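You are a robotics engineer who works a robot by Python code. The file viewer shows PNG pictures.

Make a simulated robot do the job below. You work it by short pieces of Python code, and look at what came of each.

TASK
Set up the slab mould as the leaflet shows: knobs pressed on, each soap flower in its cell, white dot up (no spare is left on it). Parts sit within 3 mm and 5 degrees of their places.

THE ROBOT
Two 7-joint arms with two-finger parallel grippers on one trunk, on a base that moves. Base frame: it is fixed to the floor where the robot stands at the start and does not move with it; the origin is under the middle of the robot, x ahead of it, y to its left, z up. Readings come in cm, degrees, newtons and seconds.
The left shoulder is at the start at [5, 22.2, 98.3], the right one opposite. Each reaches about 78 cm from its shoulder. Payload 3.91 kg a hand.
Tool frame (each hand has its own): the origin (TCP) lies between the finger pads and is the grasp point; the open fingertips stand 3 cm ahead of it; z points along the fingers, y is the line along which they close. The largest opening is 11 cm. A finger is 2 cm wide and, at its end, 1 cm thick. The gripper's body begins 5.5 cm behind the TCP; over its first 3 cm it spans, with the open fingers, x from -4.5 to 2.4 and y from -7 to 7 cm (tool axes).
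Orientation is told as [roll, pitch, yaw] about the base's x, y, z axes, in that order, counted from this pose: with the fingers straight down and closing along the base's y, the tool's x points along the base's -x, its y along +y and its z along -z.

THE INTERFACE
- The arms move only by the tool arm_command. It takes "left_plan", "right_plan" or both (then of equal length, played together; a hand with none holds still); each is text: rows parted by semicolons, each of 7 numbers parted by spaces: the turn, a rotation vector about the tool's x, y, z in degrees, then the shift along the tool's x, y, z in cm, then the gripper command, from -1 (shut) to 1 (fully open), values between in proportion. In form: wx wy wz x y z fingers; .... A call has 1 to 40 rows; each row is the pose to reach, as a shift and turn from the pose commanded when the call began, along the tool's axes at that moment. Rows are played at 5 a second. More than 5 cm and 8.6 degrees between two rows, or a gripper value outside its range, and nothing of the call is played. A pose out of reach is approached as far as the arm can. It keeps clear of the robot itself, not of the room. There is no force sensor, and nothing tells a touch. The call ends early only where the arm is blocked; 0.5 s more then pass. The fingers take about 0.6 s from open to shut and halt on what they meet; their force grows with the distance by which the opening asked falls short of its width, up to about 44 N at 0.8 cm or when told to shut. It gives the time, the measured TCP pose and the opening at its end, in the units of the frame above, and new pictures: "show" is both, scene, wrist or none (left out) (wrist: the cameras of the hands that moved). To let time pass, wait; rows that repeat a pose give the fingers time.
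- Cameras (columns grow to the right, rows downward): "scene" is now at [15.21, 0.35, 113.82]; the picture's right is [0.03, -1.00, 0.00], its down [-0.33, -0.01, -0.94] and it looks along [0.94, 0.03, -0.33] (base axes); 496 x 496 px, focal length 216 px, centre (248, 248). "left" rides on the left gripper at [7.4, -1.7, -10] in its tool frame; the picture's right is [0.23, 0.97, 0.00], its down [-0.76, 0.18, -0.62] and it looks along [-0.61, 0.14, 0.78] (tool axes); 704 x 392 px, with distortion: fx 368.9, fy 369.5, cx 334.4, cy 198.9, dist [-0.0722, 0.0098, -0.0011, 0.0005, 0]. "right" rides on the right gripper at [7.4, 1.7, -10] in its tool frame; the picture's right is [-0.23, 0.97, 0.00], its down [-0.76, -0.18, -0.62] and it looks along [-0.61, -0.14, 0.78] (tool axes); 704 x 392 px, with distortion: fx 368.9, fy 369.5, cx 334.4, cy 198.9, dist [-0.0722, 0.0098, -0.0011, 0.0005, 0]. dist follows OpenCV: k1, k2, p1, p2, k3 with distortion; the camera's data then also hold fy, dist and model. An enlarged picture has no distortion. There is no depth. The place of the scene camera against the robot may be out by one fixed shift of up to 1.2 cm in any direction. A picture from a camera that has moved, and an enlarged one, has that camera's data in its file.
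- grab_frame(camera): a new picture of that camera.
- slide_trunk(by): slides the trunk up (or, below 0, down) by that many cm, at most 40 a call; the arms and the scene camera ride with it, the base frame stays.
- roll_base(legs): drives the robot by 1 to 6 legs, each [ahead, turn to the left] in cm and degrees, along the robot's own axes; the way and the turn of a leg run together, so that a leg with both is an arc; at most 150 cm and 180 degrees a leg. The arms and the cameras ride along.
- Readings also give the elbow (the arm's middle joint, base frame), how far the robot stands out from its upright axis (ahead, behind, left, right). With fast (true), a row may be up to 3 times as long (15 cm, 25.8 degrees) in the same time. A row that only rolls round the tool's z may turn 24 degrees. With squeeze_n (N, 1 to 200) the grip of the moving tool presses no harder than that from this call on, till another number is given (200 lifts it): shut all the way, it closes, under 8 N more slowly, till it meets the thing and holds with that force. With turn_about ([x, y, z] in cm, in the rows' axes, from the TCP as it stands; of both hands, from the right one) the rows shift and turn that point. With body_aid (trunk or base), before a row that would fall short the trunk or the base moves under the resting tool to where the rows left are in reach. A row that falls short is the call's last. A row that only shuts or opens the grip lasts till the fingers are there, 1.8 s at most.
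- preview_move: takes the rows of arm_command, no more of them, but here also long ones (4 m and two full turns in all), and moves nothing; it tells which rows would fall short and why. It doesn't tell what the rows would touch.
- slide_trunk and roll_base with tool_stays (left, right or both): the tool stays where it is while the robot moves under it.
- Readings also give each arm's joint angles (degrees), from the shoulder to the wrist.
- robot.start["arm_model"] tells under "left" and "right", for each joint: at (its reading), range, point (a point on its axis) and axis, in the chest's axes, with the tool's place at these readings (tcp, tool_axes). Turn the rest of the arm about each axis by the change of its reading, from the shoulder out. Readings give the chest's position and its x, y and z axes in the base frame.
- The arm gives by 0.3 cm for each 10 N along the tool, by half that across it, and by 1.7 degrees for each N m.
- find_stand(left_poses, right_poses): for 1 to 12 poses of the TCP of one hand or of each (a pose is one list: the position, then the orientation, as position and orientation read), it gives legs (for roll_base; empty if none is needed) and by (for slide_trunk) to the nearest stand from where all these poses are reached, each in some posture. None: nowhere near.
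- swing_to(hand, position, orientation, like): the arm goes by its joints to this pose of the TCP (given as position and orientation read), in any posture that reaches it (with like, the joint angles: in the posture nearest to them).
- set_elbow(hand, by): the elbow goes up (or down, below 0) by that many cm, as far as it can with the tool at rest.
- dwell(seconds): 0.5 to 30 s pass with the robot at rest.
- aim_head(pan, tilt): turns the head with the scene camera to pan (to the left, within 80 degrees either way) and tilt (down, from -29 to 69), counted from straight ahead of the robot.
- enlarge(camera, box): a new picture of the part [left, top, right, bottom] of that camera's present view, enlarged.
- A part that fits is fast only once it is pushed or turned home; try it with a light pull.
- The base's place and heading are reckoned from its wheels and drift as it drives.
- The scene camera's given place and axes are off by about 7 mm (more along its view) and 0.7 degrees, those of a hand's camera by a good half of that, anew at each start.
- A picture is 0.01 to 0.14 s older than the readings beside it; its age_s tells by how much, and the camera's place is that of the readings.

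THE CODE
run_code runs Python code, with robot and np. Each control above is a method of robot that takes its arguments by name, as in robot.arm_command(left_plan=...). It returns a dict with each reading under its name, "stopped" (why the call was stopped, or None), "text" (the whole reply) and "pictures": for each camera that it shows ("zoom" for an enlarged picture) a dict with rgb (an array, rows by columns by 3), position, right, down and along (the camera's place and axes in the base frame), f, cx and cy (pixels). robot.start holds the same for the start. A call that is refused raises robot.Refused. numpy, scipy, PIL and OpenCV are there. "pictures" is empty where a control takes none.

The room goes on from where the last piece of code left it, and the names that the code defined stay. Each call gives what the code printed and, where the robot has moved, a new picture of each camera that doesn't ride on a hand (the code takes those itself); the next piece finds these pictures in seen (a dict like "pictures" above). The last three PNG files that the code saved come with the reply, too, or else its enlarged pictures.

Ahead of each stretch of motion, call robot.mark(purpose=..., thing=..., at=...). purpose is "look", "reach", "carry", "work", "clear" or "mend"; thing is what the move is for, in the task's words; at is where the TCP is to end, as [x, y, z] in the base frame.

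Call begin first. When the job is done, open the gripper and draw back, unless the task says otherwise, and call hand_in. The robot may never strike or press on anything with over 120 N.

Request:
begin()

```text
The code runs in /workdir/runs/start0.
clock: 0.0
left_position: [39.09, 9.64, 105.81]
left_orientation: [0.0, 0.1, 0.1]
left_opening: 10.99
left_joint angles: [118.0, 25.9, -76.2, 87.8, -63.4, 115.2, -108.8]
left_elbow: [29.0, 33.65, 111.47]
right_position: [33.92, -21.86, 106.56]
right_orientation: [0.1, 0.0, 0.0]
right_opening: 10.98
right_joint angles: [131.9, 49.6, -88.2, 102.6, -53.5, 115.2, -118.2]
right_elbow: [20.34, -43.73, 112.29]
trunk travel left (down, up): [-22.5, 25.7]
robot x, y, heading: [0.04, -0.14, 0.1]
stands out: [43.7, 29.3, 40.2, 49.9]
chest position: [0.0, -0.02, 98.27]
chest axes: [[1.0, 0.0, 0.0], [0.0, 1.0, 0.0], [0.0, 0.0, 1.0]]
head pan, tilt: [1.8, 19.6]
at 0 s; pictures: scene
```

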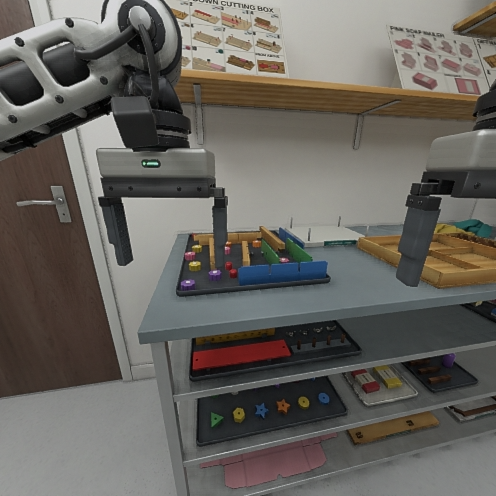

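```python
print(robot.start.keys())
print(robot.start['text'])
print(robot.start['arm_model'])
for k,v in robot.start['pictures'].items():
    print(k,{a:b for a,b in v.items() if a!='rgb'})
r=robot.enlarge(camera='scene',box=[160,190,380,310])
print(r['text'])
r=robot.enlarge(camera='scene',box=[160,0,310,100])
r=robot.enlarge(camera='scene',box=[376,0,496,120])
```

```text
dict_keys(['stopped', 'text', 'clock', 'left_position', 'left_orientation', 'left_opening', 'left_joint angles', 'left_elbow', 'right_position', 'right_orientation', 'right_opening', 'right_joint angles', 'right_elbow', 'trunk travel left (down, up)', 'robot x, y, heading', 'stands out', 'chest position', 'chest axes', 'head pan, tilt', 'pictures', 'arm_model'])
clock: 0.0
left_position: [39.09, 9.64, 105.81]
left_orientation: [0.0, 0.1, 0.1]
left_opening: 10.99
left_joint angles: [118.0, 25.9, -76.2, 87.8, -63.4, 115.2, -108.8]
left_elbow: [29.0, 33.65, 111.47]
right_position: [33.92, -21.86, 106.56]
right_orientation: [0.1, 0.0, 0.0]
right_opening: 10.98
right_joint angles: [131.9, 49.6, -88.2, 102.6, -53.5, 115.2, -118.2]
right_elbow: [20.34, -43.73, 112.29]
trunk travel left (down, up): [-22.5, 25.7]
robot x, y, heading: [0.04, -0.14, 0.1]
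stands out: [43.7, 29.3, 40.2, 49.9]
chest position: [0.0, -0.02, 98.27]
chest axes: [[1.0, 0.0, 0.0], [0.0, 1.0, 0.0], [0.0, 0.0, 1.0]]
head pan, tilt: [1.8, 19.6]
{'left': {'at': [117.97, 25.89, -76.19, 87.8, -63.38, 115.16, -108.8], 'range': [[-66.0, 170.0], [-23.0, 147.0], [-147.0, 147.0], [2.0, 144.0], [-164.0, 164.0], [-115.0, 115.0], [-172.0, 172.0]], 'point': [[5.0, 15.78, 0.0], [5.0, 22.22, 0.0], [12.09, 26.12, 3.77], [29.17, 33.47, 13.38], [33.44, 26.52, 18.11], [39.17, 9.76, 26.45], [39.18, 9.75, 20.95]], 'axis': [[0.0, -1.0, 0.0], [-0.469, 0.0, 0.8832], [-0.7945, -0.4367, -0.4219], [0.5475, -0.2148, -0.8088], [-0.2929, 0.8562, -0.4256], [0.9461, 0.3239, 0.0004], [-0.0006, 0.0003, 1.0]], 'slides': [False, False, False, False, False, False, False], 'tcp': [39.19, 9.75, 7.45], 'tool_axes': [[-1.0, -0.0017, -0.0006], [-0.0017, 1.0, -0.0003], [0.0006, -0.0003, -1.0]]}, 'right': {'at': [131.9, 49.64, -88.16, 102.55, -53.54, 115.16, -118.22], 'range': [[-66.0, 170.0], [-23.0, 147.0], [-147.0, 147.0], [2.0, 144.0], [-164.0, 164.0], [-115.0, 115.0], [-172.0, 172.0]], 'point': [[5.0, -15.78, 0.0], [5.0, -22.22, 0.0], [9.3, -29.03, 3.86], [20.44, -43.6, 13.94], [25.55, -37.46, 18.94], [33.93, -21.84, 27.27], [33.93, -21.84, 21.77]], 'axis': [[0.0, -1.0, 0.0], [0.6679, 0.0, -0.7443], [0.482, -0.7619, 0.4325], [-0.6857, -0.0208, 0.7276], [0.4276, 0.7974, 0.4257], [-0.8812, 0.4727, -0.0002], [0.0005, 0.0004, -1.0]], 'slides': [False, False, False, False, False, False, False], 'tcp': [33.94, -21.84, 8.27], 'tool_axes': [[-1.0, -0.0001, -0.0005], [-0.0001, 1.0, 0.0004], [0.0005, 0.0004, -1.0]]}}
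scene {'position': array([ 15.21,   0.35, 113.82]), 'right': array([ 0.0314, -0.9995,  0.    ]), 'down': array([-0.3347, -0.0105, -0.9423]), 'along': array([ 0.9418,  0.0296, -0.3348]), 'f': 216.1, 'cx': 248.0, 'cy': 248.0, 'age_s': 0.109}
right {'position': array([ 26.65, -20.19, 116.53]), 'right': array([2.273e-01, 9.739e-01, 1.000e-04]), 'down': array([ 0.7612, -0.1778,  0.6236]), 'along': array([ 0.6073, -0.1416, -0.7817]), 'f': 368.9, 'cx': 334.4, 'cy': 198.9, 'fy': 369.5, 'dist': array([-0.0722,  0.0098, -0.0011,  0.0005,  0.    ]), 'model': 'radial', 'age_s': 0.091}
left {'position': array([ 31.89,   7.94, 115.51]), 'right': array([-0.2296,  0.9733, -0.001 ]), 'down': array([0.7608, 0.1802, 0.6234]), 'along': array([ 0.6069,  0.1424, -0.7819]), 'f': 368.9, 'cx': 334.4, 'cy': 198.9, 'fy': 369.5, 'dist': array([-0.0722,  0.0098, -0.0011,  0.0005,  0.    ]), 'model': 'radial', 'age_s': 0.122}
2.25 times; it has an f, cx and cy of its own
at 0 s; pictures: 002_zoom.png, 003_zoom.png, 004_zoom.png
```

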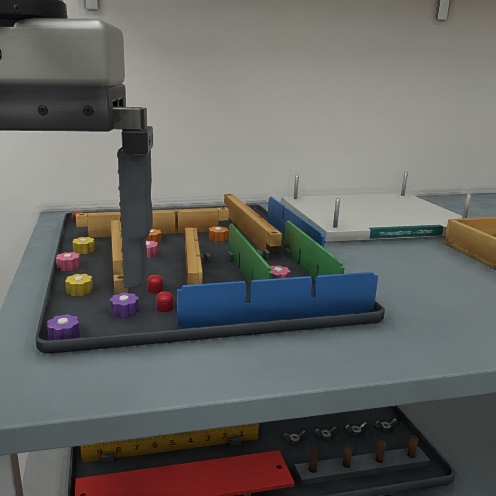

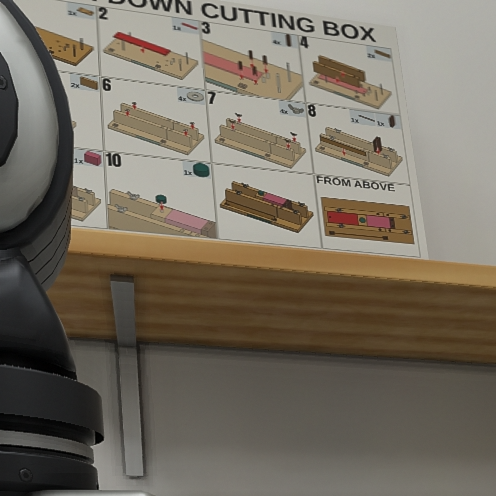

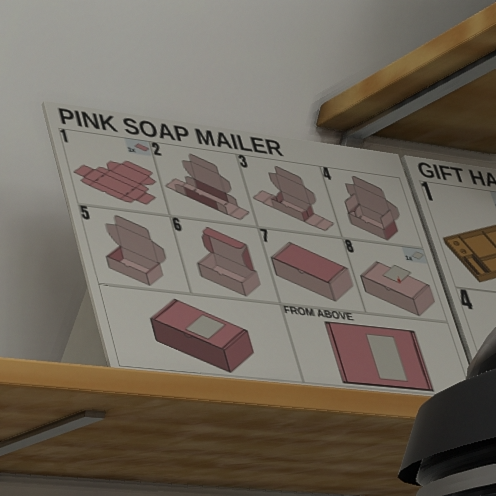

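```python
from PIL import Image
import cv2
def save(p,name):
    Image.fromarray(p['rgb']).save(name)
pl=robot.grab_frame(camera='left')['pictures']['left']
pr=robot.grab_frame(camera='right')['pictures']['right']
save(pl,'l.png');save(pr,'r.png')
S0=robot.start['pictures']['scene']
robot.mark(purpose='look',thing='leaflet',at=[33.9,-21.9,106.6])
r=robot.aim_head(pan=-35,tilt=0)
print(r['text'])
```

```text
clock: 1.4
left_position: [39.09, 9.64, 105.8]
left_orientation: [0.0, 0.1, 0.1]
left_opening: 10.99
left_joint angles: [118.0, 25.9, -76.2, 87.8, -63.4, 115.2, -108.8]
left_elbow: [29.0, 33.65, 111.47]
right_position: [33.92, -21.86, 106.56]
right_orientation: [0.1, 0.0, 0.0]
right_opening: 10.98
right_joint angles: [131.9, 49.6, -88.2, 102.6, -53.5, 115.2, -118.2]
right_elbow: [20.34, -43.73, 112.29]
trunk travel left (down, up): [-22.5, 25.7]
robot x, y, heading: [0.04, -0.14, 0.1]
stands out: [43.7, 29.3, 40.2, 49.9]
chest position: [0.0, -0.02, 98.27]
chest axes: [[1.0, 0.0, 0.0], [0.0, 1.0, 0.0], [0.0, 0.0, 1.0]]
head pan, tilt: [-34.9, 0.1]
at 1 s; pictures: scene, l.png, r.png
```

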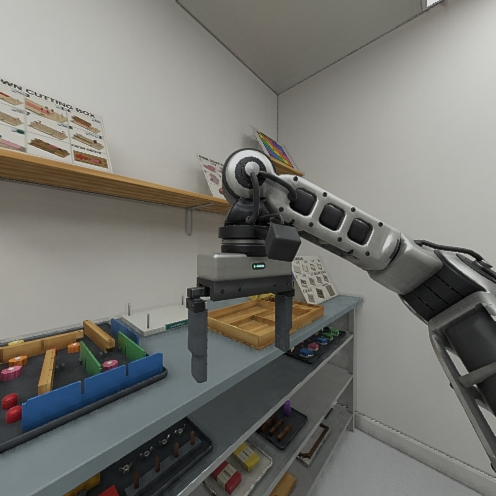

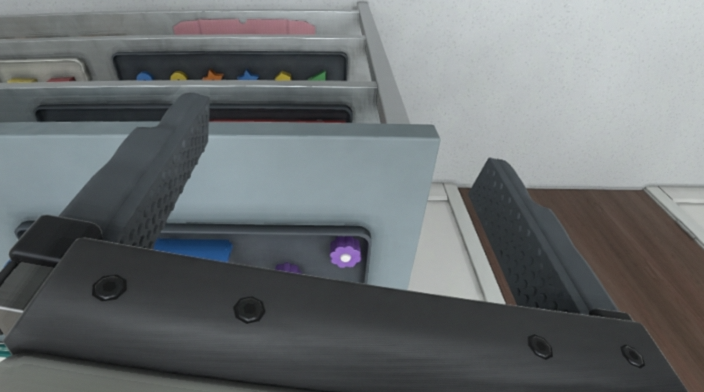

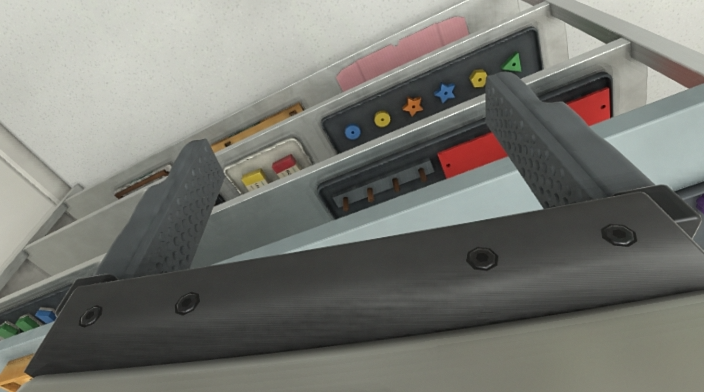

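```python
S1=seen['scene']
r=robot.enlarge(camera='scene',box=[270,240,353,323])
r=robot.enlarge(camera='scene',box=[100,270,220,390])
r=robot.enlarge(camera='scene',box=[0,280,180,460])
```

```text
at 1 s; pictures: 009_zoom.png, 010_zoom.png, 011_zoom.png
```

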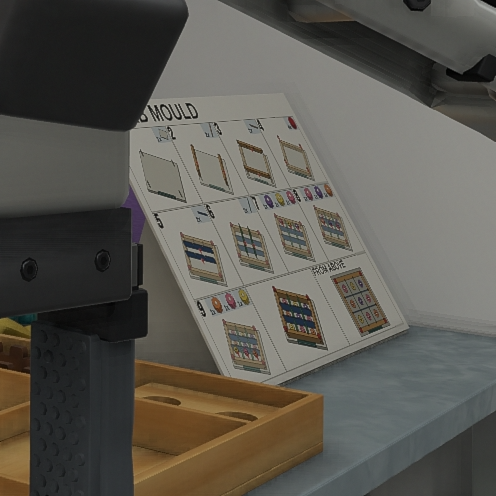

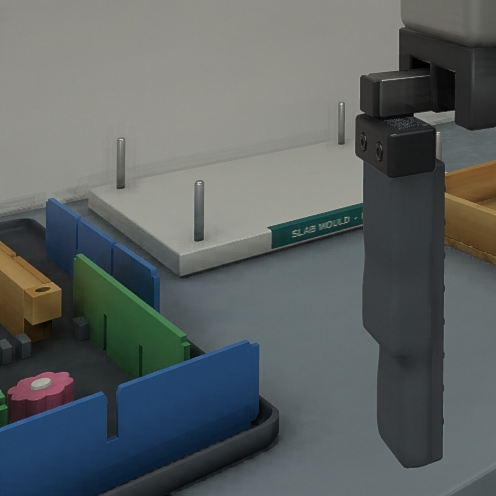

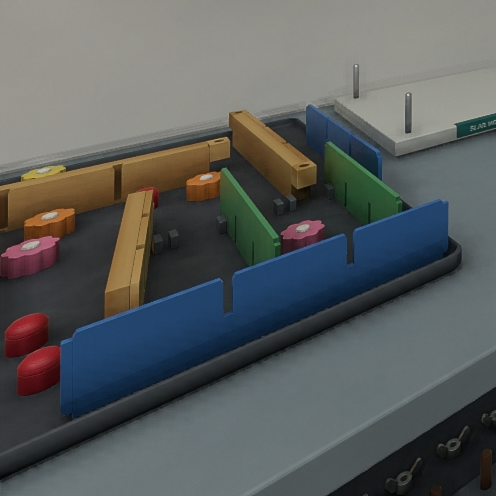

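```python
def ray(p,u,v):
    if 'dist' in p and p.get('dist') is not None and np.any(p['dist']):
        K=np.array([[p['f'],0,p['cx']],[0,p.get('fy',p['f']),p['cy']],[0,0,1.]])
        xy=cv2.undistortPoints(np.array([[[u,v]]],float),K,np.array(p['dist'],float))[0,0]
    else:
        xy=((u-p['cx'])/p['f'],(v-p['cy'])/p.get('fy',p['f']))
    d=p['along']+xy[0]*p['right']+xy[1]*p['down']
    return np.array(p['position'],float),d/np.linalg.norm(d)
def onz(p,u,v,z):
    o,d=ray(p,u,v); return o+d*(z-o[2])/d[2]
def tri(obs):
    A=np.zeros((3,3));b=np.zeros(3);rs=[]
    for p,u,v in obs:
        o,d=ray(p,u,v);M=np.eye(3)-np.outer(d,d);A+=M;b+=M@o;rs.append((o,M))
    X=np.linalg.solve(A,b)
    return X,[round(float(np.linalg.norm(M@(X-o))),2) for o,M in rs]
def proj(p,X):
    X=np.atleast_2d(np.array(X,float))-p['position']
    c=np.stack([X@p['right'],X@p['down'],X@p['along']],1)
    x=c[:,0]/c[:,2];y=c[:,1]/c[:,2]
    if 'dist' in p and p.get('dist') is not None:
        k1,k2,p1,p2,k3=p['dist'];r2=x*x+y*y;s=1+k1*r2+k2*r2*r2+k3*r2**3
        x,y=x*s+2*p1*x*y+p2*(r2+2*x*x),y*s+p1*(r2+2*y*y)+2*p2*x*y
    return np.stack([p['cx']+p['f']*x,p['cy']+p.get('fy',p['f'])*y],1)
np.set_printoptions(precision=2,suppress=True,linewidth=160)
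print(tri([(S0,188,282),(pl,345,258)]))
print(tri([(S0,137.5,333),(pl,439,140)]))
for z in (80,82,84):
    print(z)
    for n,(u,v) in dict(benchFL=(137.5,333),benchFR=(496,283),benchBL=(178,234),trayFL=(177,295),trayFR=(331,281),trayBL=(190,233),baseFL=(304,247),baseFR=(366,242),baseBL=(280,231)).items():
        print(' ',n,onz(S0,u,v,z))
    for n,(u,v) in dict(leafL=(312,305),leafR=(338,295),benchFR=(362,298)).items():
        print(' ',n,onz(S1,u,v,z))
```

```text
(array([59.15, 15.53, 89.74]), [0.06, 0.06])
(array([45.41, 20.66, 87.01]), [0.08, 0.08])
80
  benchFL [53.28 26.07 80.  ]
  benchFR [ 79.3 -77.3  80. ]
  benchBL [132.98  44.09  80.  ]
  trayFL [69.02 22.64 80.  ]
  trayFR [ 78.99 -24.79  80.  ]
  trayBL [135.3   37.84  80.  ]
  baseFL [112.59 -23.12  80.  ]
  baseFR [121.31 -56.18  80.  ]
  baseBL [141.42 -14.9   80.  ]
  leafL [ 105.02 -121.54   80.  ]
  leafR [ 112.62 -162.72   80.  ]
  benchFR [  96.47 -168.09   80.  ]
82
  benchFL [51.03 24.55 82.  ]
  benchFR [ 75.51 -72.71  82.  ]
  benchBL [126.02  41.5   82.  ]
  trayFL [65.83 21.32 82.  ]
  trayFR [ 75.22 -23.31  82.  ]
  trayBL [128.2   35.62  82.  ]
  baseFL [106.83 -21.74  82.  ]
  baseFR [115.03 -52.84  82.  ]
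  baseBL [133.96 -14.    82.  ]
  leafL [ 100.13 -115.42   82.  ]
  leafR [ 107.33 -154.41   82.  ]
  benchFR [  92.03 -159.49   82.  ]
84
  benchFL [48.78 23.03 84.  ]
  benchFR [ 71.72 -68.12  84.  ]
  benchBL [119.05  38.92  84.  ]
  trayFL [62.65 20.   84.  ]
  trayFR [ 71.45 -21.82  84.  ]
  trayBL [121.1  33.4  84. ]
  baseFL [101.08 -20.35  84.  ]
  baseFR [108.76 -49.49  84.  ]
  baseBL [126.49 -13.1   84.  ]
  leafL [  95.24 -109.29   84.  ]
  leafR [ 102.04 -146.09   84.  ]
  benchFR [  87.6  -150.89   84.  ]
at 1 s; pictures: none, as the robot has not moved
```

```python
z=87
for n,(u,v) in dict(benchFL=(137.5,333),benchFR=(496,283),benchBL=(178,234),trayFL=(177,295),trayFR=(331,281),trayBL=(190,233),baseFL=(304,247),baseFR=(366,242),baseBL=(280,231)).items():
    print(' ',n,onz(S0,u,v,z))
for n,(u,v) in dict(leafL=(312,305),leafR=(338,295),benchFR=(362,298)).items():
    print(' ',n,onz(S1,u,v,z))
Z=robot.enlarge(camera='scene',box=[100,270,220,390])['pictures']['zoom']
print({a:b for a,b in Z.items() if a!='rgb'})
for n,(u,v) in dict(baseFL=(182,277),baseBL=(90,207)).items():
    print(n,onz(Z,u,v,87))
for n,(u,v) in dict(pinFL=(199,240),pinBL=(121,188),pinBR=(341,144)).items():
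    print(n,onz(Z,u,v,89))
for pos in ([100,-20,95],[90,-20,95],[80,-20,95],[95,10,92]):
    print(pos,robot.find_stand(right_poses=[pos+[0,0,14]])['text'])
```

```text
benchFL [45.4  20.75 87.  ]
  benchFR [ 66.03 -61.23  87.  ]
  benchBL [108.61  35.04  87.  ]
  trayFL [57.88 18.03 87.  ]
  trayFR [ 65.79 -19.59  87.  ]
  trayBL [110.45  30.08  87.  ]
  baseFL [ 92.44 -18.27  87.  ]
  baseFR [ 99.35 -44.48  87.  ]
  baseBL [115.3  -11.75  87.  ]
  leafL [  87.91 -100.1    87.  ]
  leafR [  94.09 -133.62   87.  ]
  benchFR [  80.94 -137.99   87.  ]
{'position': array([ 13.04,  -6.31, 117.62]), 'right': array([-0.57, -0.82,  0.  ]), 'down': array([-0.,  0., -1.]), 'along': array([ 0.82, -0.57, -0.  ]), 'f': 893.3, 'cx': 611.7, 'cy': -90.9, 'age_s': 0.101}
baseFL [ 93.99 -19.4   87.  ]
baseBL [118.28 -14.76  87.  ]
pinFL [ 96.29 -21.11  89.  ]
pinBL [116.26 -17.34  89.  ]
pinBR [120.23 -41.2   89.  ]
[100, -20, 95] legs: [[0.0, -51.3], [48.02, 0.0], [0.0, 141.3]]
by: 10.0
[90, -20, 95] legs: [[0.0, -18.4], [23.72, 0.0], [0.0, 78.4]]
by: 10.0
[80, -20, 95] legs: [[22.5, 0.0], [0.0, 15.0]]
by: 10.0
[95, 10, 92] legs: [[0.0, 49.4], [69.15, 0.0], [0.0, -34.4]]
by: 0.0
at 1 s; pictures: scene, 012_zoom.png
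```

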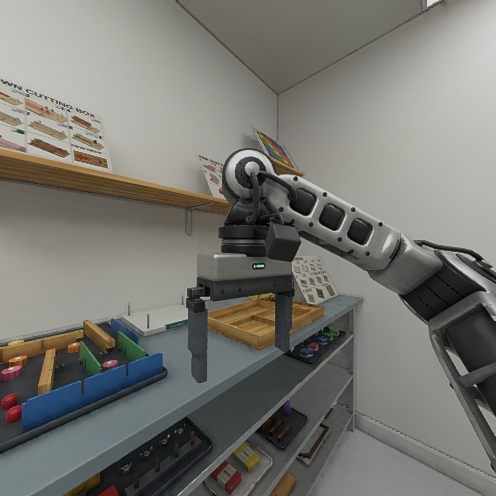

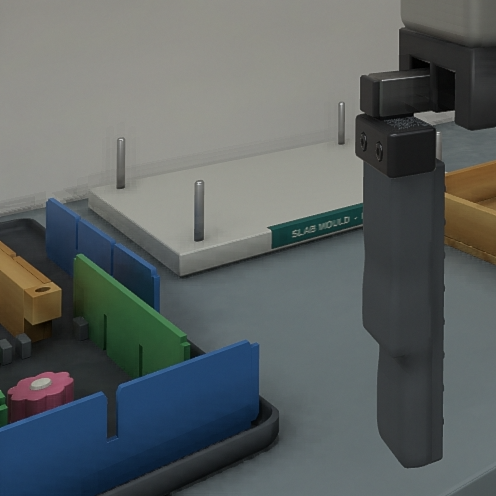

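```python
robot.mark(purpose='look',thing='bench',at=[33.9,-21.9,106.6])
r=robot.aim_head(pan=0,tilt=65)
S2=r['pictures']['scene']
print({a:b for a,b in S2.items() if a!='rgb'})
```

```text
{'position': array([ 10.92,   0.  , 106.22]), 'right': array([ 0., -1.,  0.]), 'down': array([-0.91, -0.  , -0.42]), 'along': array([ 0.42,  0.  , -0.91]), 'f': 216.1, 'cx': 248.0, 'cy': 248.0, 'age_s': 0.123}
at 3 s; pictures: scene
```

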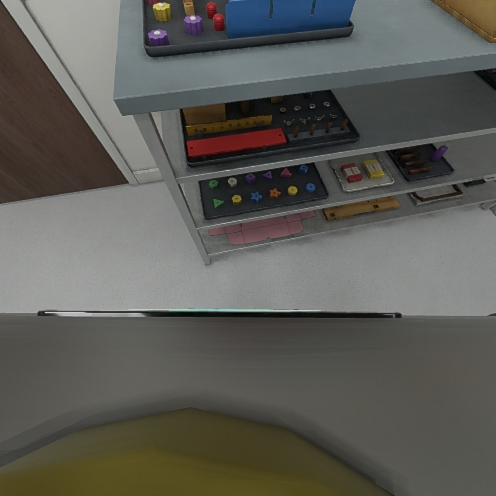

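```python
print('foot',onz(S2,209,265,0), 'wallfoot',onz(S2,135,184,0),onz(S2,160,180,0))
print('benchFL',tri([(S0,137.5,333),(S2,114,99),(pl,439,140)]),tri([(S0,137.5,333),(S2,114,99)]))
print('purple',tri([(S0,188,282),(S2,158,34)]))
for z in (86,87,88):
    a=onz(S2,114,99,z);b=onz(S2,495,56,z);print(z,a,b,np.degrees(np.arctan2(b[0]-a[0],a[1]-b[1])))
O=np.array([45.4,20.75]);U=np.array([0.245,-0.9695]);V=np.array([0.9695,0.245])
def uv(p): 
    d=np.array(p[:2])-O; return np.array([d@U,d@V])
def xy(u,v): return O+u*U+v*V
def stand(r):
    x,y,h=0.04,-0.14,0.1
    for a,t in r['legs']:
        x+=a*np.cos(np.radians(h));y+=a*np.sin(np.radians(h));h+=t
    return uv([x,y]),h
for v in (30,35,40,45,50,53,56,60):
    p=list(xy(62,v))+[93]
    for hand in ('left','right'):
        try:
            r=robot.find_stand(**{hand+'_poses':[p+[0,0,14]]})
            print(v,hand,r['text'].replace('\n',' '), stand(r) if r.get('legs') is not None else None)
        except Exception as e: print(v,hand,e)
```

```text
foot [50.66 20.41  0.  ] wallfoot [104.91  71.14   0.  ] [108.17  55.97   0.  ]
benchFL (array([46.13, 21.1 , 85.87]), [0.45, 0.4, 0.14]) (array([48.83, 22.75, 83.98]), [0.27, 0.27])
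purple (array([66.23, 17.76, 85.81]), [0.28, 0.28])
86 [45.38 20.41 86.  ] [ 57.73 -43.55  86.  ] 10.928989262764855
87 [43.67 19.4  87.  ] [ 55.41 -41.4   87.  ] 10.928989262764855
88 [41.97 18.39 88.  ] [ 53.1  -39.24  88.  ] 10.928989262764855
30 left legs: [[0.0, -51.3], [48.02, 0.0], [0.0, 21.3]] by: 10.0 (array([ 52.79, -29.09]), -29.899999999999995)
30 right legs: [[0.0, -33.7], [27.04, 0.0], [0.0, 93.7]] by: 10.0 (array([ 29.16, -30.93]), 60.1)
35 left legs: [[0.0, -51.3], [48.02, 0.0], [0.0, -8.7]] by: 0.0 (array([ 52.79, -29.09]), -59.89999999999999)
35 right legs: [[0.0, -51.3], [48.02, 0.0], [0.0, 111.3]] by: 0.0 (array([ 52.79, -29.09]), 60.1)
40 left legs: [[0.0, -51.3], [48.02, 0.0], [0.0, -8.7]] by: 10.0 (array([ 52.79, -29.09]), -59.89999999999999)
40 right legs: [[0.0, -51.3], [48.02, 0.0], [0.0, 141.3]] by: 10.0 (array([ 52.79, -29.09]), 90.10000000000002)
45 left legs: [[0.0, -51.3], [48.02, 0.0], [0.0, -8.7]] by: 10.0 (array([ 52.79, -29.09]), -59.89999999999999)
45 right legs: [[0.0, -51.3], [48.02, 0.0], [0.0, 141.3]] by: 10.0 (array([ 52.79, -29.09]), 90.10000000000002)
50 left legs: None by: None None
50 right legs: None by: None None
53 left legs: None by: None None
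53 right legs: None by: None None
56 left legs: None by: None None
56 right legs: None by: None None
60 left legs: None by: None None
60 right legs: None by: None None
at 3 s; pictures: scene
```

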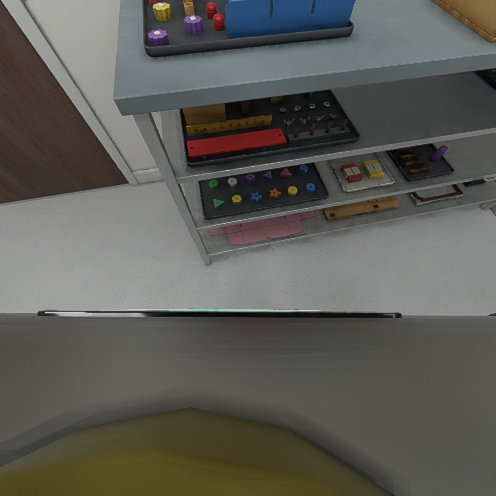

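```python
ang=np.radians(11.0)
O=np.array([45.4,20.4]);U=np.array([np.sin(ang),-np.cos(ang)]);V=np.array([np.cos(ang),np.sin(ang)])
import time
t=time.time()
for u in (20,35,50,65,80,95,110):
  for v in (44,47,50):
    p=list(xy(u,v))+[93]
    for hand in ('left',):
        r=robot.find_stand(**{hand+'_poses':[p+[0,0,11]]})
        print(u,v,hand,r['by'], stand(r) if r.get('legs') is not None else None)
print(time.time()-t)
```

```text
20 44 left 10.0 (array([ 15.76, -26.35]), -59.9)
20 47 left 10.0 (array([ 15.76, -26.35]), -59.9)
20 50 left 10.0 (array([ 15.76, -26.35]), -59.9)
35 44 left 10.0 (array([ 23.12, -27.76]), -59.9)
35 47 left 10.0 (array([ 23.12, -27.76]), -59.9)
35 50 left None None
50 44 left 10.0 (array([ 53.99, -26.05]), -59.89999999999999)
50 47 left 10.0 (array([ 53.99, -26.05]), -59.89999999999999)
50 50 left 10.0 (array([ 53.99, -26.05]), -59.89999999999999)
65 44 left 10.0 (array([ 53.99, -26.05]), -59.89999999999999)
65 47 left 10.0 (array([ 53.99, -26.05]), -59.89999999999999)
65 50 left 10.0 (array([ 53.99, -26.05]), -59.89999999999999)
80 44 left 10.0 (array([ 84.86, -24.33]), -59.9)
80 47 left 10.0 (array([ 84.86, -24.33]), -59.9)
80 50 left 10.0 (array([ 84.86, -24.33]), -59.9)
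95 44 left 10.0 (array([ 84.86, -24.33]), -59.9)
95 47 left 10.0 (array([ 84.86, -24.33]), -59.9)
95 50 left 10.0 (array([ 84.86, -24.33]), -59.9)
110 44 left 10.0 (array([123.13, -24.11]), -59.900000000000006)
110 47 left 10.0 (array([123.13, -24.11]), -59.900000000000006)
110 50 left 10.0 (array([123.13, -24.11]), -59.900000000000006)
12.529349327087402
at 3 s; pictures: scene
```

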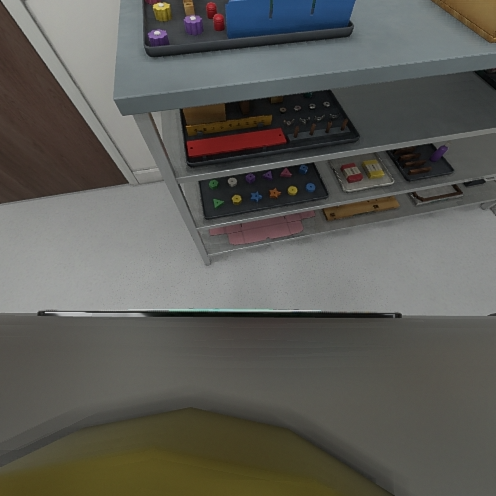

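```python
print('bracket bottom',tri([(S0,357,149),(S1,189,235)]))
ang=np.radians(12.5)
O=np.array([45.4,20.4]);U=np.array([np.sin(ang),-np.cos(ang)]);V=np.array([np.cos(ang),np.sin(ang)])
tgt=xy(48,-29); d=tgt-np.array([0.04,-0.14]); ch=np.degrees(np.arctan2(d[1],d[0])); h1=-77.5; h0=2*ch-h1
dth=np.radians(abs(h1-h0)); L=np.linalg.norm(d)*(dth/2)/np.sin(dth/2)
print(tgt,ch,h0,L)
robot.mark(purpose='reach',thing='slab mould',at=[float(tgt[0]+18),float(tgt[1]-36),116])
r=robot.slide_trunk(by=10)
r=robot.roll_base(legs=[[0,float(h0-0.1)],[float(L),float(h1-h0)]])
print(r['text'],r['stopped'])
r=robot.aim_head(pan=45,tilt=15)
S3=r['pictures']['scene']
print({a:b for a,b in S3.items() if a!='rgb'})
```

```text
bracket bottom (array([132.18, -48.95, 124.36]), [0.37, 0.37])
[ 27.48 -32.74] -49.91476413031092 -22.329528260621842 44.29985454408873
clock: 9.1
left_position: [43.44, -68.37, 115.74]
left_orientation: [0.1, -0.2, -79.0]
left_opening: 10.99
left_joint angles: [118.0, 25.8, -76.1, 87.8, -63.4, 115.2, -108.7]
left_elbow: [64.67, -54.26, 121.9]
right_position: [11.56, -69.07, 116.67]
right_orientation: [0.0, -0.1, -79.2]
right_opening: 10.98
right_joint angles: [131.8, 49.6, -87.9, 102.5, -53.5, 115.3, -118.1]
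right_elbow: [-12.33, -59.98, 122.29]
trunk travel left (down, up): [-32.5, 15.8]
robot x, y, heading: [26.38, -32.18, -79.1]
stands out: [43.6, 29.3, 40.2, 49.9]
chest position: [26.53, -31.67, 108.25]
chest axes: [[0.189, -0.982, 0.0005], [0.982, 0.189, -0.0001], [0.0, 0.0005, 1.0]]
head pan, tilt: [0.0, 65.0] None
{'position': array([ 36.65, -42.1 , 124.69]), 'right': array([-0.56, -0.83,  0.  ]), 'down': array([-0.21,  0.14, -0.97]), 'along': array([ 0.8 , -0.54, -0.26]), 'f': 216.1, 'cx': 248.0, 'cy': 248.0, 'age_s': 0.127}
at 11 s; pictures: scene
```

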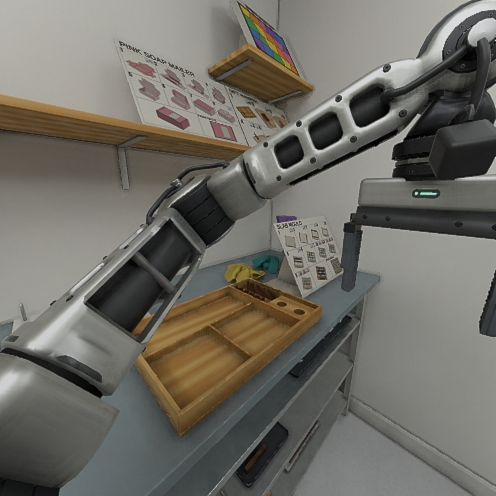

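```python
ZL=robot.enlarge(camera='scene',box=[268,212,352,296])['pictures']['zoom']
im=Image.fromarray(ZL['rgb']).resize((1488,1488),Image.LANCZOS); im.save('leaf.png')
```

```text
at 11 s; pictures: leaf.png
```

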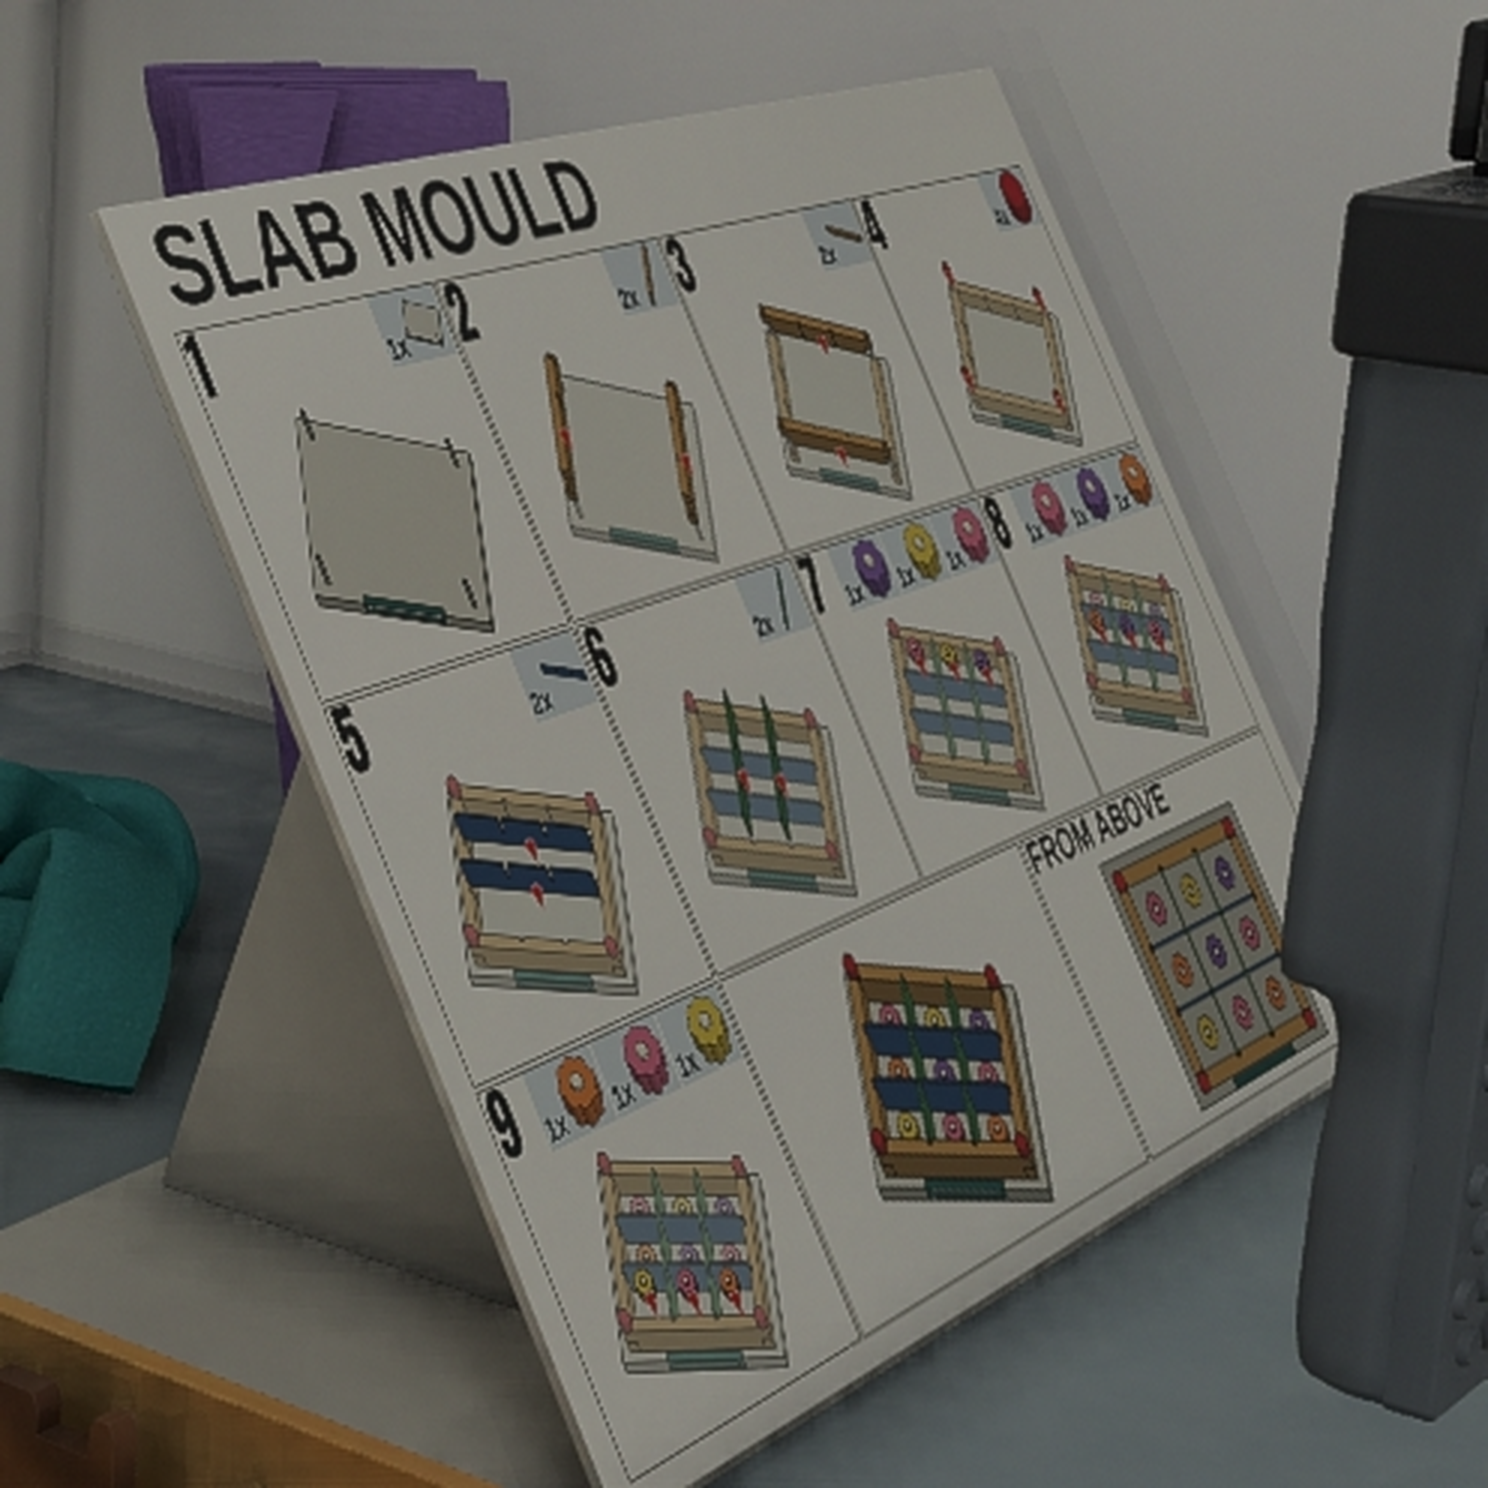

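```python
acc=np.zeros((1488,1488,3));n=0
def zoom_to(ZT,box,scale=3,cam='scene'):
    z=robot.enlarge(camera=cam,box=box)['pictures']['zoom']
    s=ZT['f']*scale/z['f']
    M=np.array([[s,0,(ZT['cx']*scale-0.5)-s*(z['cx']-0.5)],[0,s,(ZT['cy']*scale-0.5)-s*(z['cy']-0.5)]])
    H,W=ZT['rgb'].shape[:2]
    w=cv2.warpAffine(z['rgb'].astype(np.float32),M,(W*scale,H*scale),flags=cv2.INTER_CUBIC)
    m=cv2.warpAffine(np.ones(z['rgb'].shape[:2],np.float32),M,(W*scale,H*scale),flags=cv2.INTER_NEAREST)
    return w,m
msum=np.zeros((1488,1488))
for box in ([268,212,352,296],[269,213,352,296],[267,211,350,294],[270,214,351,295],[268,213,350,295],[272,215,348,291],[266,212,351,297]):
    w,m=zoom_to(ZL,box);acc+=w*m[...,None];msum+=m
st=np.clip(acc/np.maximum(msum,1)[...,None]*1.7,0,255).astype(np.uint8)
src=np.float32([[175,333],[1020,165],[1372,1027],[632,1480]])
dst=np.float32([[20,20],[1780,20],[1780,1240],[20,1240]])
Hh=cv2.getPerspectiveTransform(src,dst)
rect=cv2.warpPerspective(st,Hh,(1800,1260),flags=cv2.INTER_CUBIC)
Image.fromarray(rect).save('leaf_rect.png')
```

```text
at 11 s; pictures: leaf_rect.png
```

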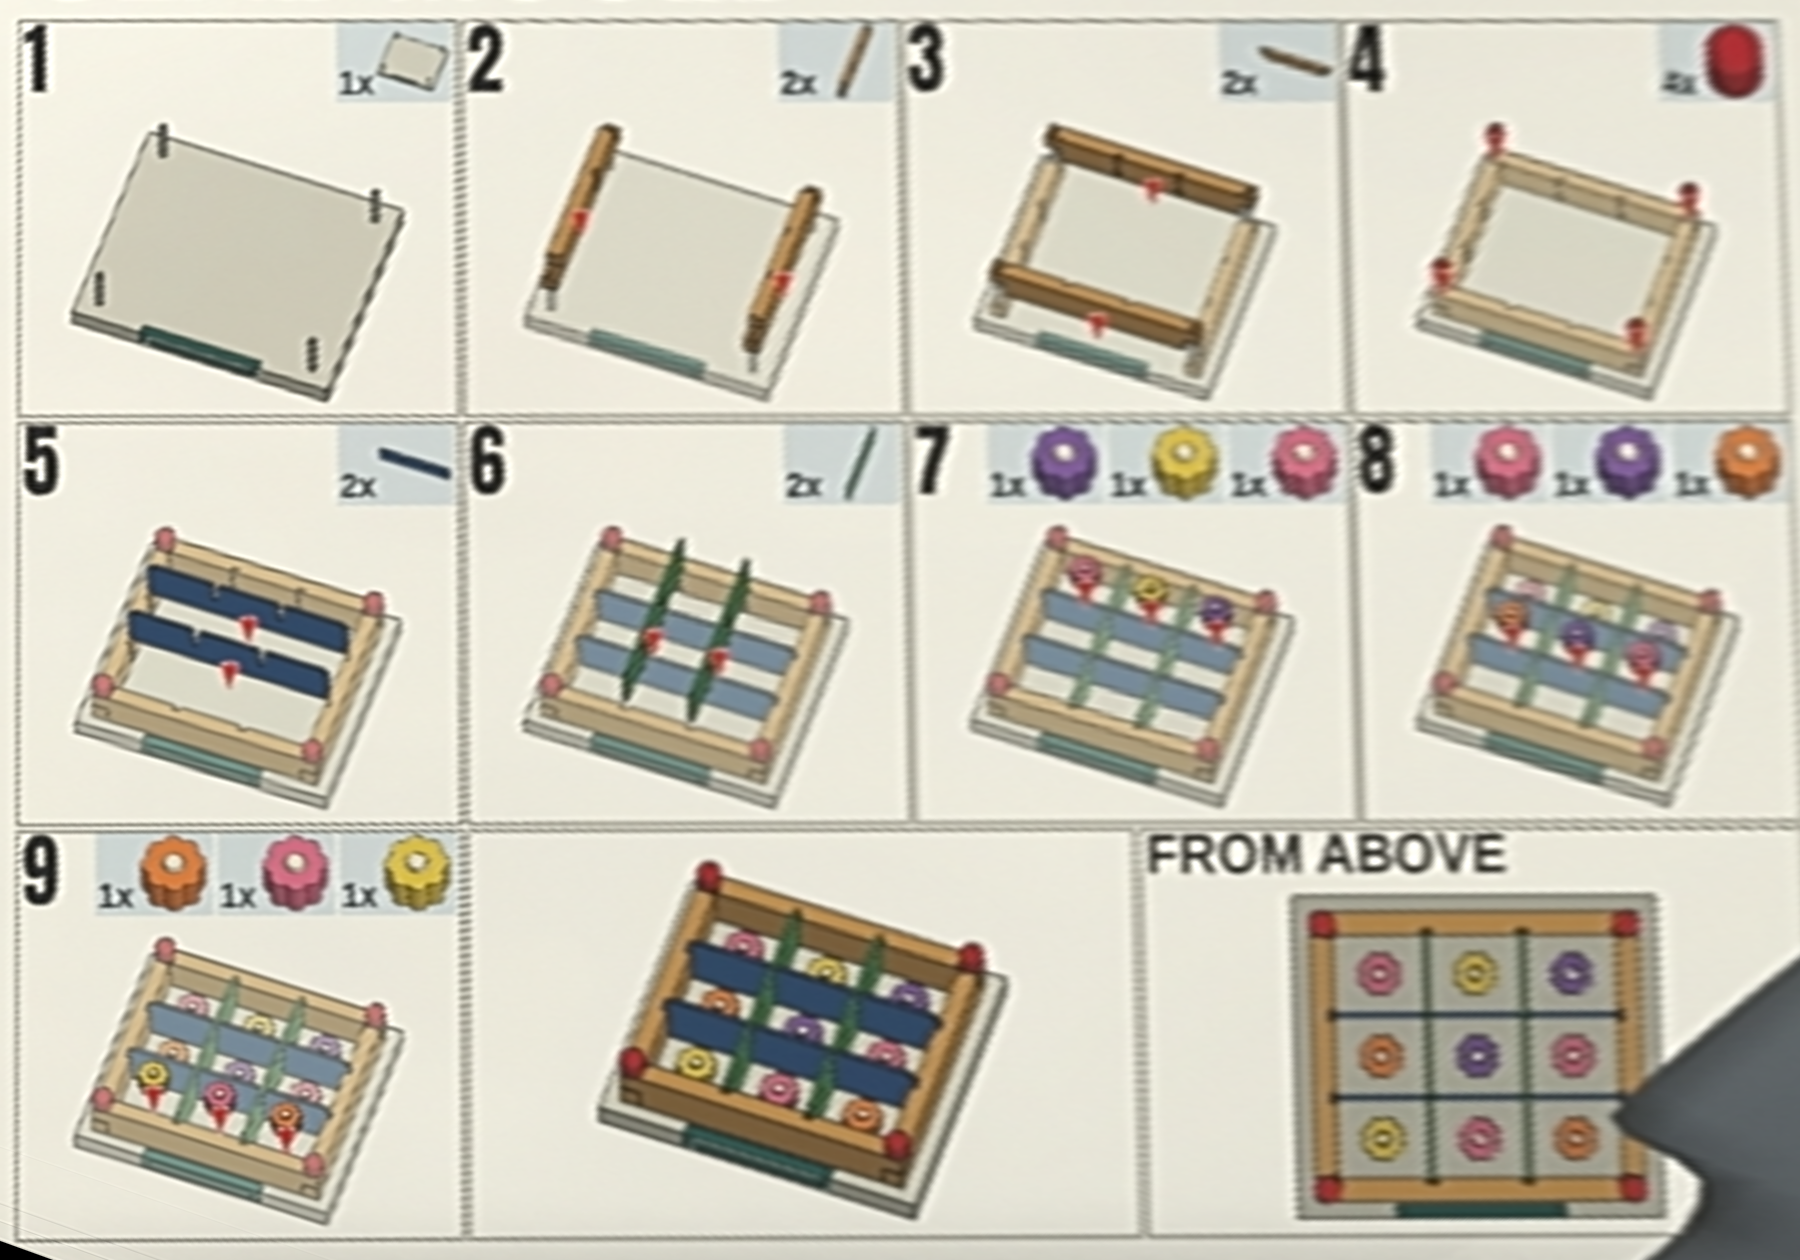

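```python
robot.mark(purpose='look',thing='slab mould base and tray of parts',at=[43.4,-68.4,115.7])
r=robot.aim_head(pan=80,tilt=18)
S4=r['pictures']['scene']
print({a:b for a,b in S4.items() if a!='rgb'})
import os;print(os.listdir('.'))
```

```text
{'position': array([ 38.56, -35.59, 124.11]), 'right': array([ 0.01, -1.  ,  0.  ]), 'down': array([-0.31, -0.  , -0.95]), 'along': array([ 0.95,  0.01, -0.31]), 'f': 216.1, 'cx': 248.0, 'cy': 248.0, 'age_s': 0.099}
['now.json', '.link', 'r.png', 'leaf.png', '.new', '.mark', '.shown', 'l.png', 'printed.txt', 'pics', 'leaf_rect.png']
at 12 s; pictures: scene
```

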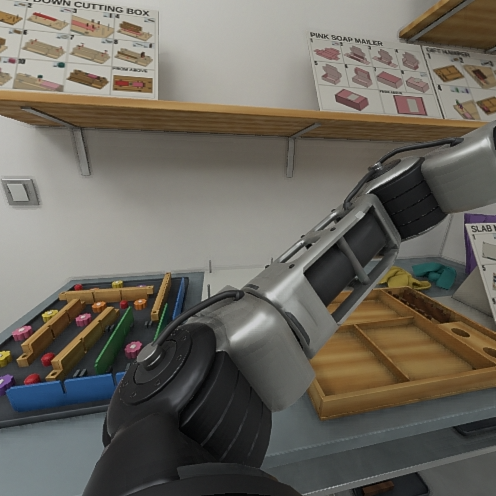

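```python
def big(p,name,s=2,gain=1.3):
    a=np.clip(p['rgb'].astype(float)*gain,0,255).astype(np.uint8)
    Image.fromarray(a).resize((int(a.shape[1]*s),int(a.shape[0]*s)),Image.LANCZOS).save(name)
Za=robot.enlarge(camera='scene',box=[0,255,110,365])['pictures']['zoom'];big(Za,'a.png')
Zb=robot.enlarge(camera='scene',box=[100,250,215,365])['pictures']['zoom'];big(Zb,'b.png')
Zc=robot.enlarge(camera='scene',box=[0,300,140,440])['pictures']['zoom'];big(Zc,'c.png')
print(os.listdir('pics'))
```

```text
['011_zoom.png', '001_scene.png', '075_zoom.png', '066_zoom.json', '061_scene.json', '070_zoom.json', '064_zoom.json', '012_zoom.json', '036_scene.png', '071_scene.png', '004_zoom.png', '019_scene.json', '070_zoom.png', '000_scene.png', '071_scene.json', '062_scene.png', '003_zoom.json', '017_scene.json', '000_left.json', '065_zoom.json', '060_scene.png', '036_scene.json', '000_left.png', '007_scene.png', '074_zoom.json', '072_scene.png', '060_scene.json', '002_zoom.json', '062_scene.json', '000_scene.json', '073_zoom.png', '067_zoom.png', '012_zoom.png', '073_zoom.json', '011_zoom.json', '065_zoom.png', '010_zoom.json', '009_zoom.png', '068_zoom.png', '063_zoom.json', '069_zoom.json', '064_zoom.png', '000_right.png', '017_scene.png', '069_zoom.png', '063_zoom.png', '074_zoom.png', '075_zoom.json', '058_scene.json', '007_scene.json', '006_right.json', '058_scene.png', '018_scene.json', '018_scene.png', '008_scene.png', '004_zoom.json', '067_zoom.json', '005_left.json', '010_zoom.png', '066_zoom.png', '006_right.png', '005_left.png', '008_scene.json', '003_zoom.png', '072_scene.json', '009_zoom.json', '002_zoom.png', '061_scene.png', '001_scene.json', '068_zoom.json', '000_right.json', '019_scene.png']
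at 12 s; pictures: a.png, b.png, c.png
```

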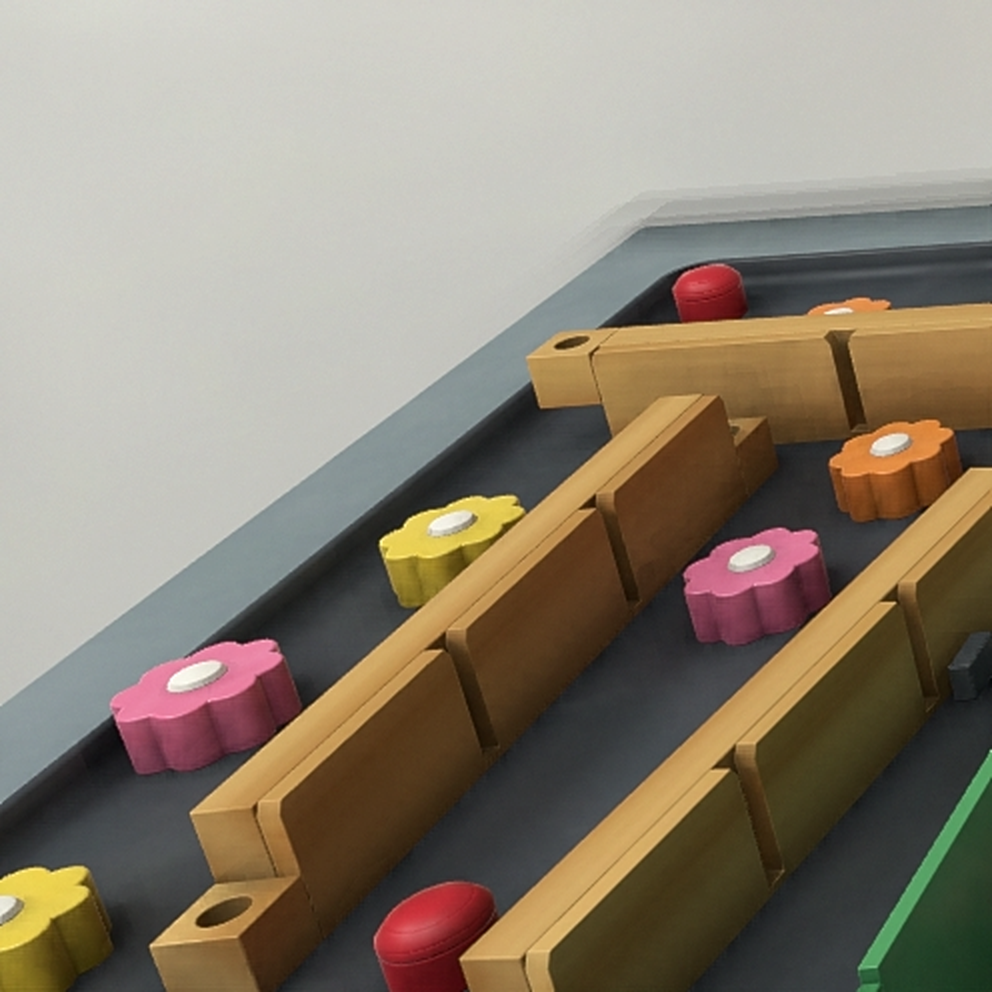

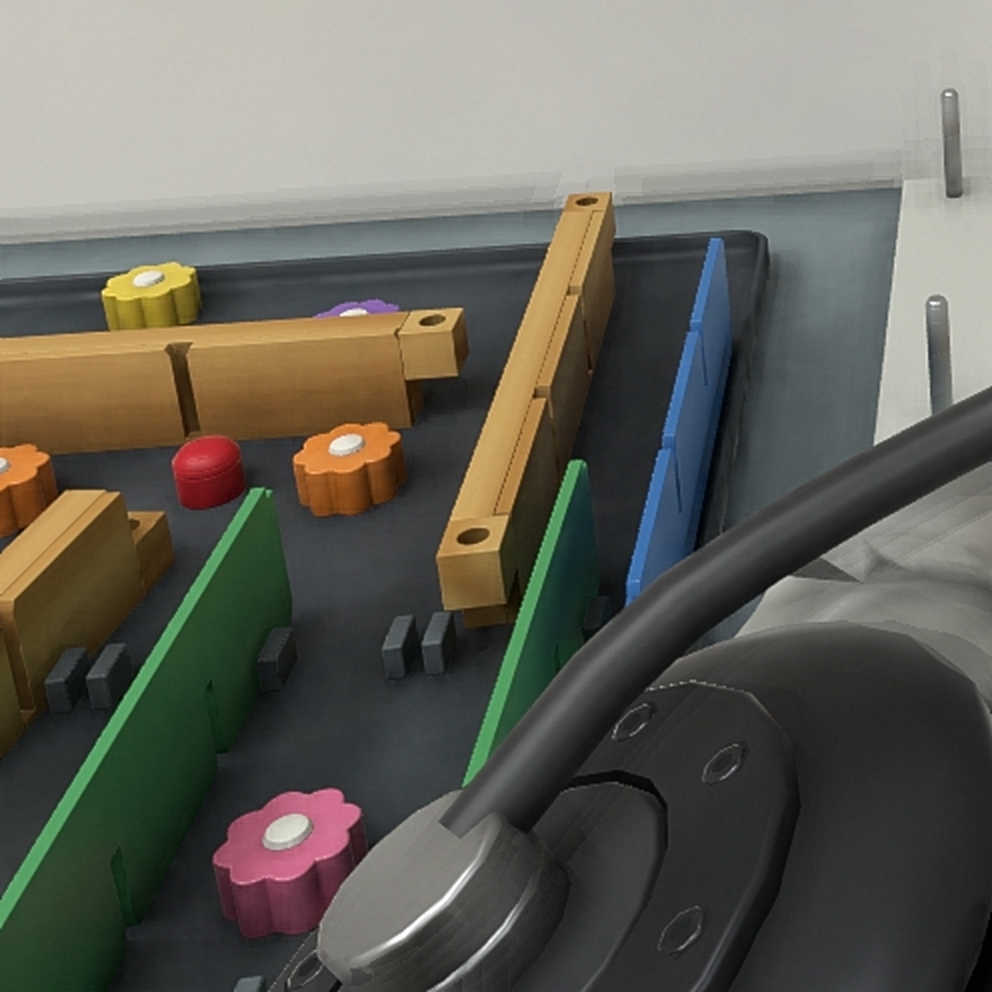

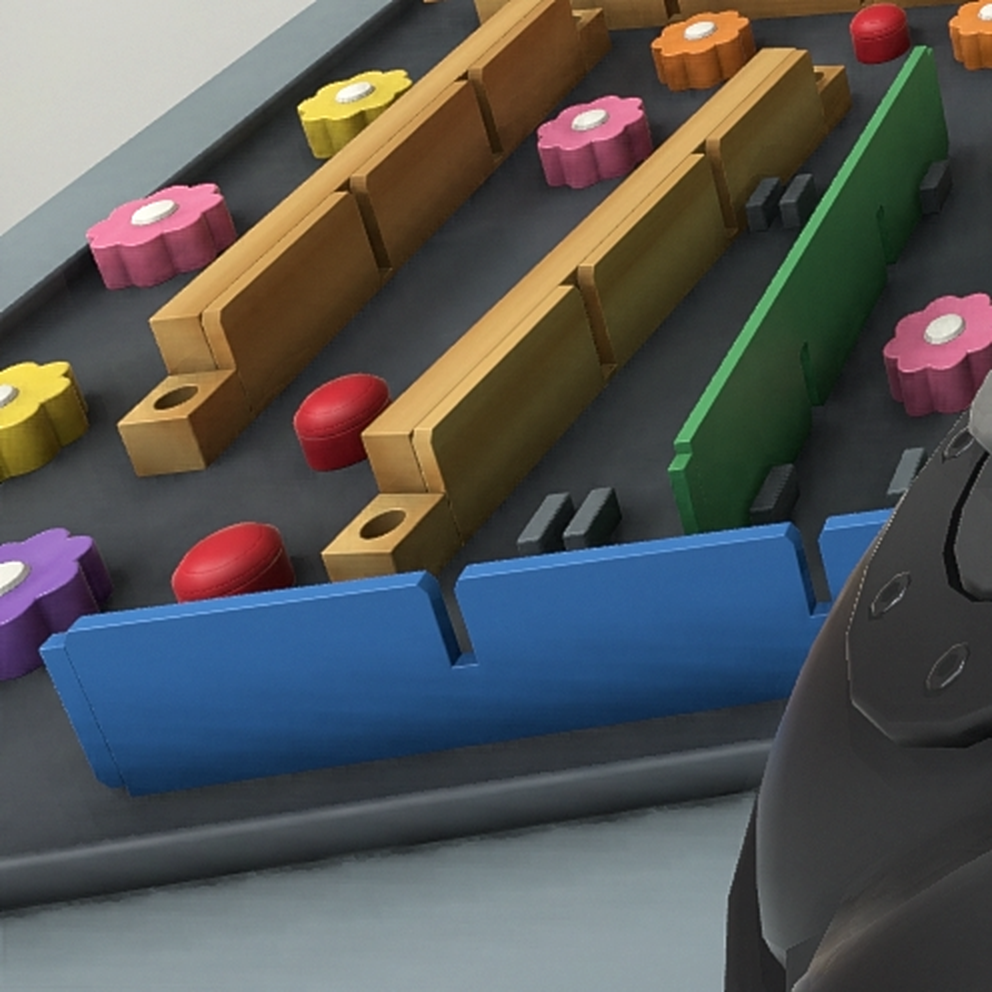

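```python
import json
def load(name):
    d=json.load(open(f'pics/{name}.json'))
    p={k:(np.array(v,float) if isinstance(v,list) else v) for k,v in d.items()}
    p['rgb']=np.array(Image.open(f'pics/{name}.png').convert('RGB'))
    return p
Z0=load('002_zoom');Z1=load('011_zoom');Z1b=load('010_zoom')
print({k:v for k,v in Z0.items() if k!='rgb'})
big(Z0,'a.png');big(Z1,'b.png')
```

```text
{'position': array([ 15.21,   0.35, 113.82]), 'right': array([ 0.03, -1.  ,  0.  ]), 'down': array([-0.33, -0.01, -0.94]), 'along': array([ 0.94,  0.03, -0.33]), 'f': 487.3, 'cx': 198.4, 'cy': 243.5, 'age_s': 0.109}
at 12 s; pictures: a.png, b.png
```

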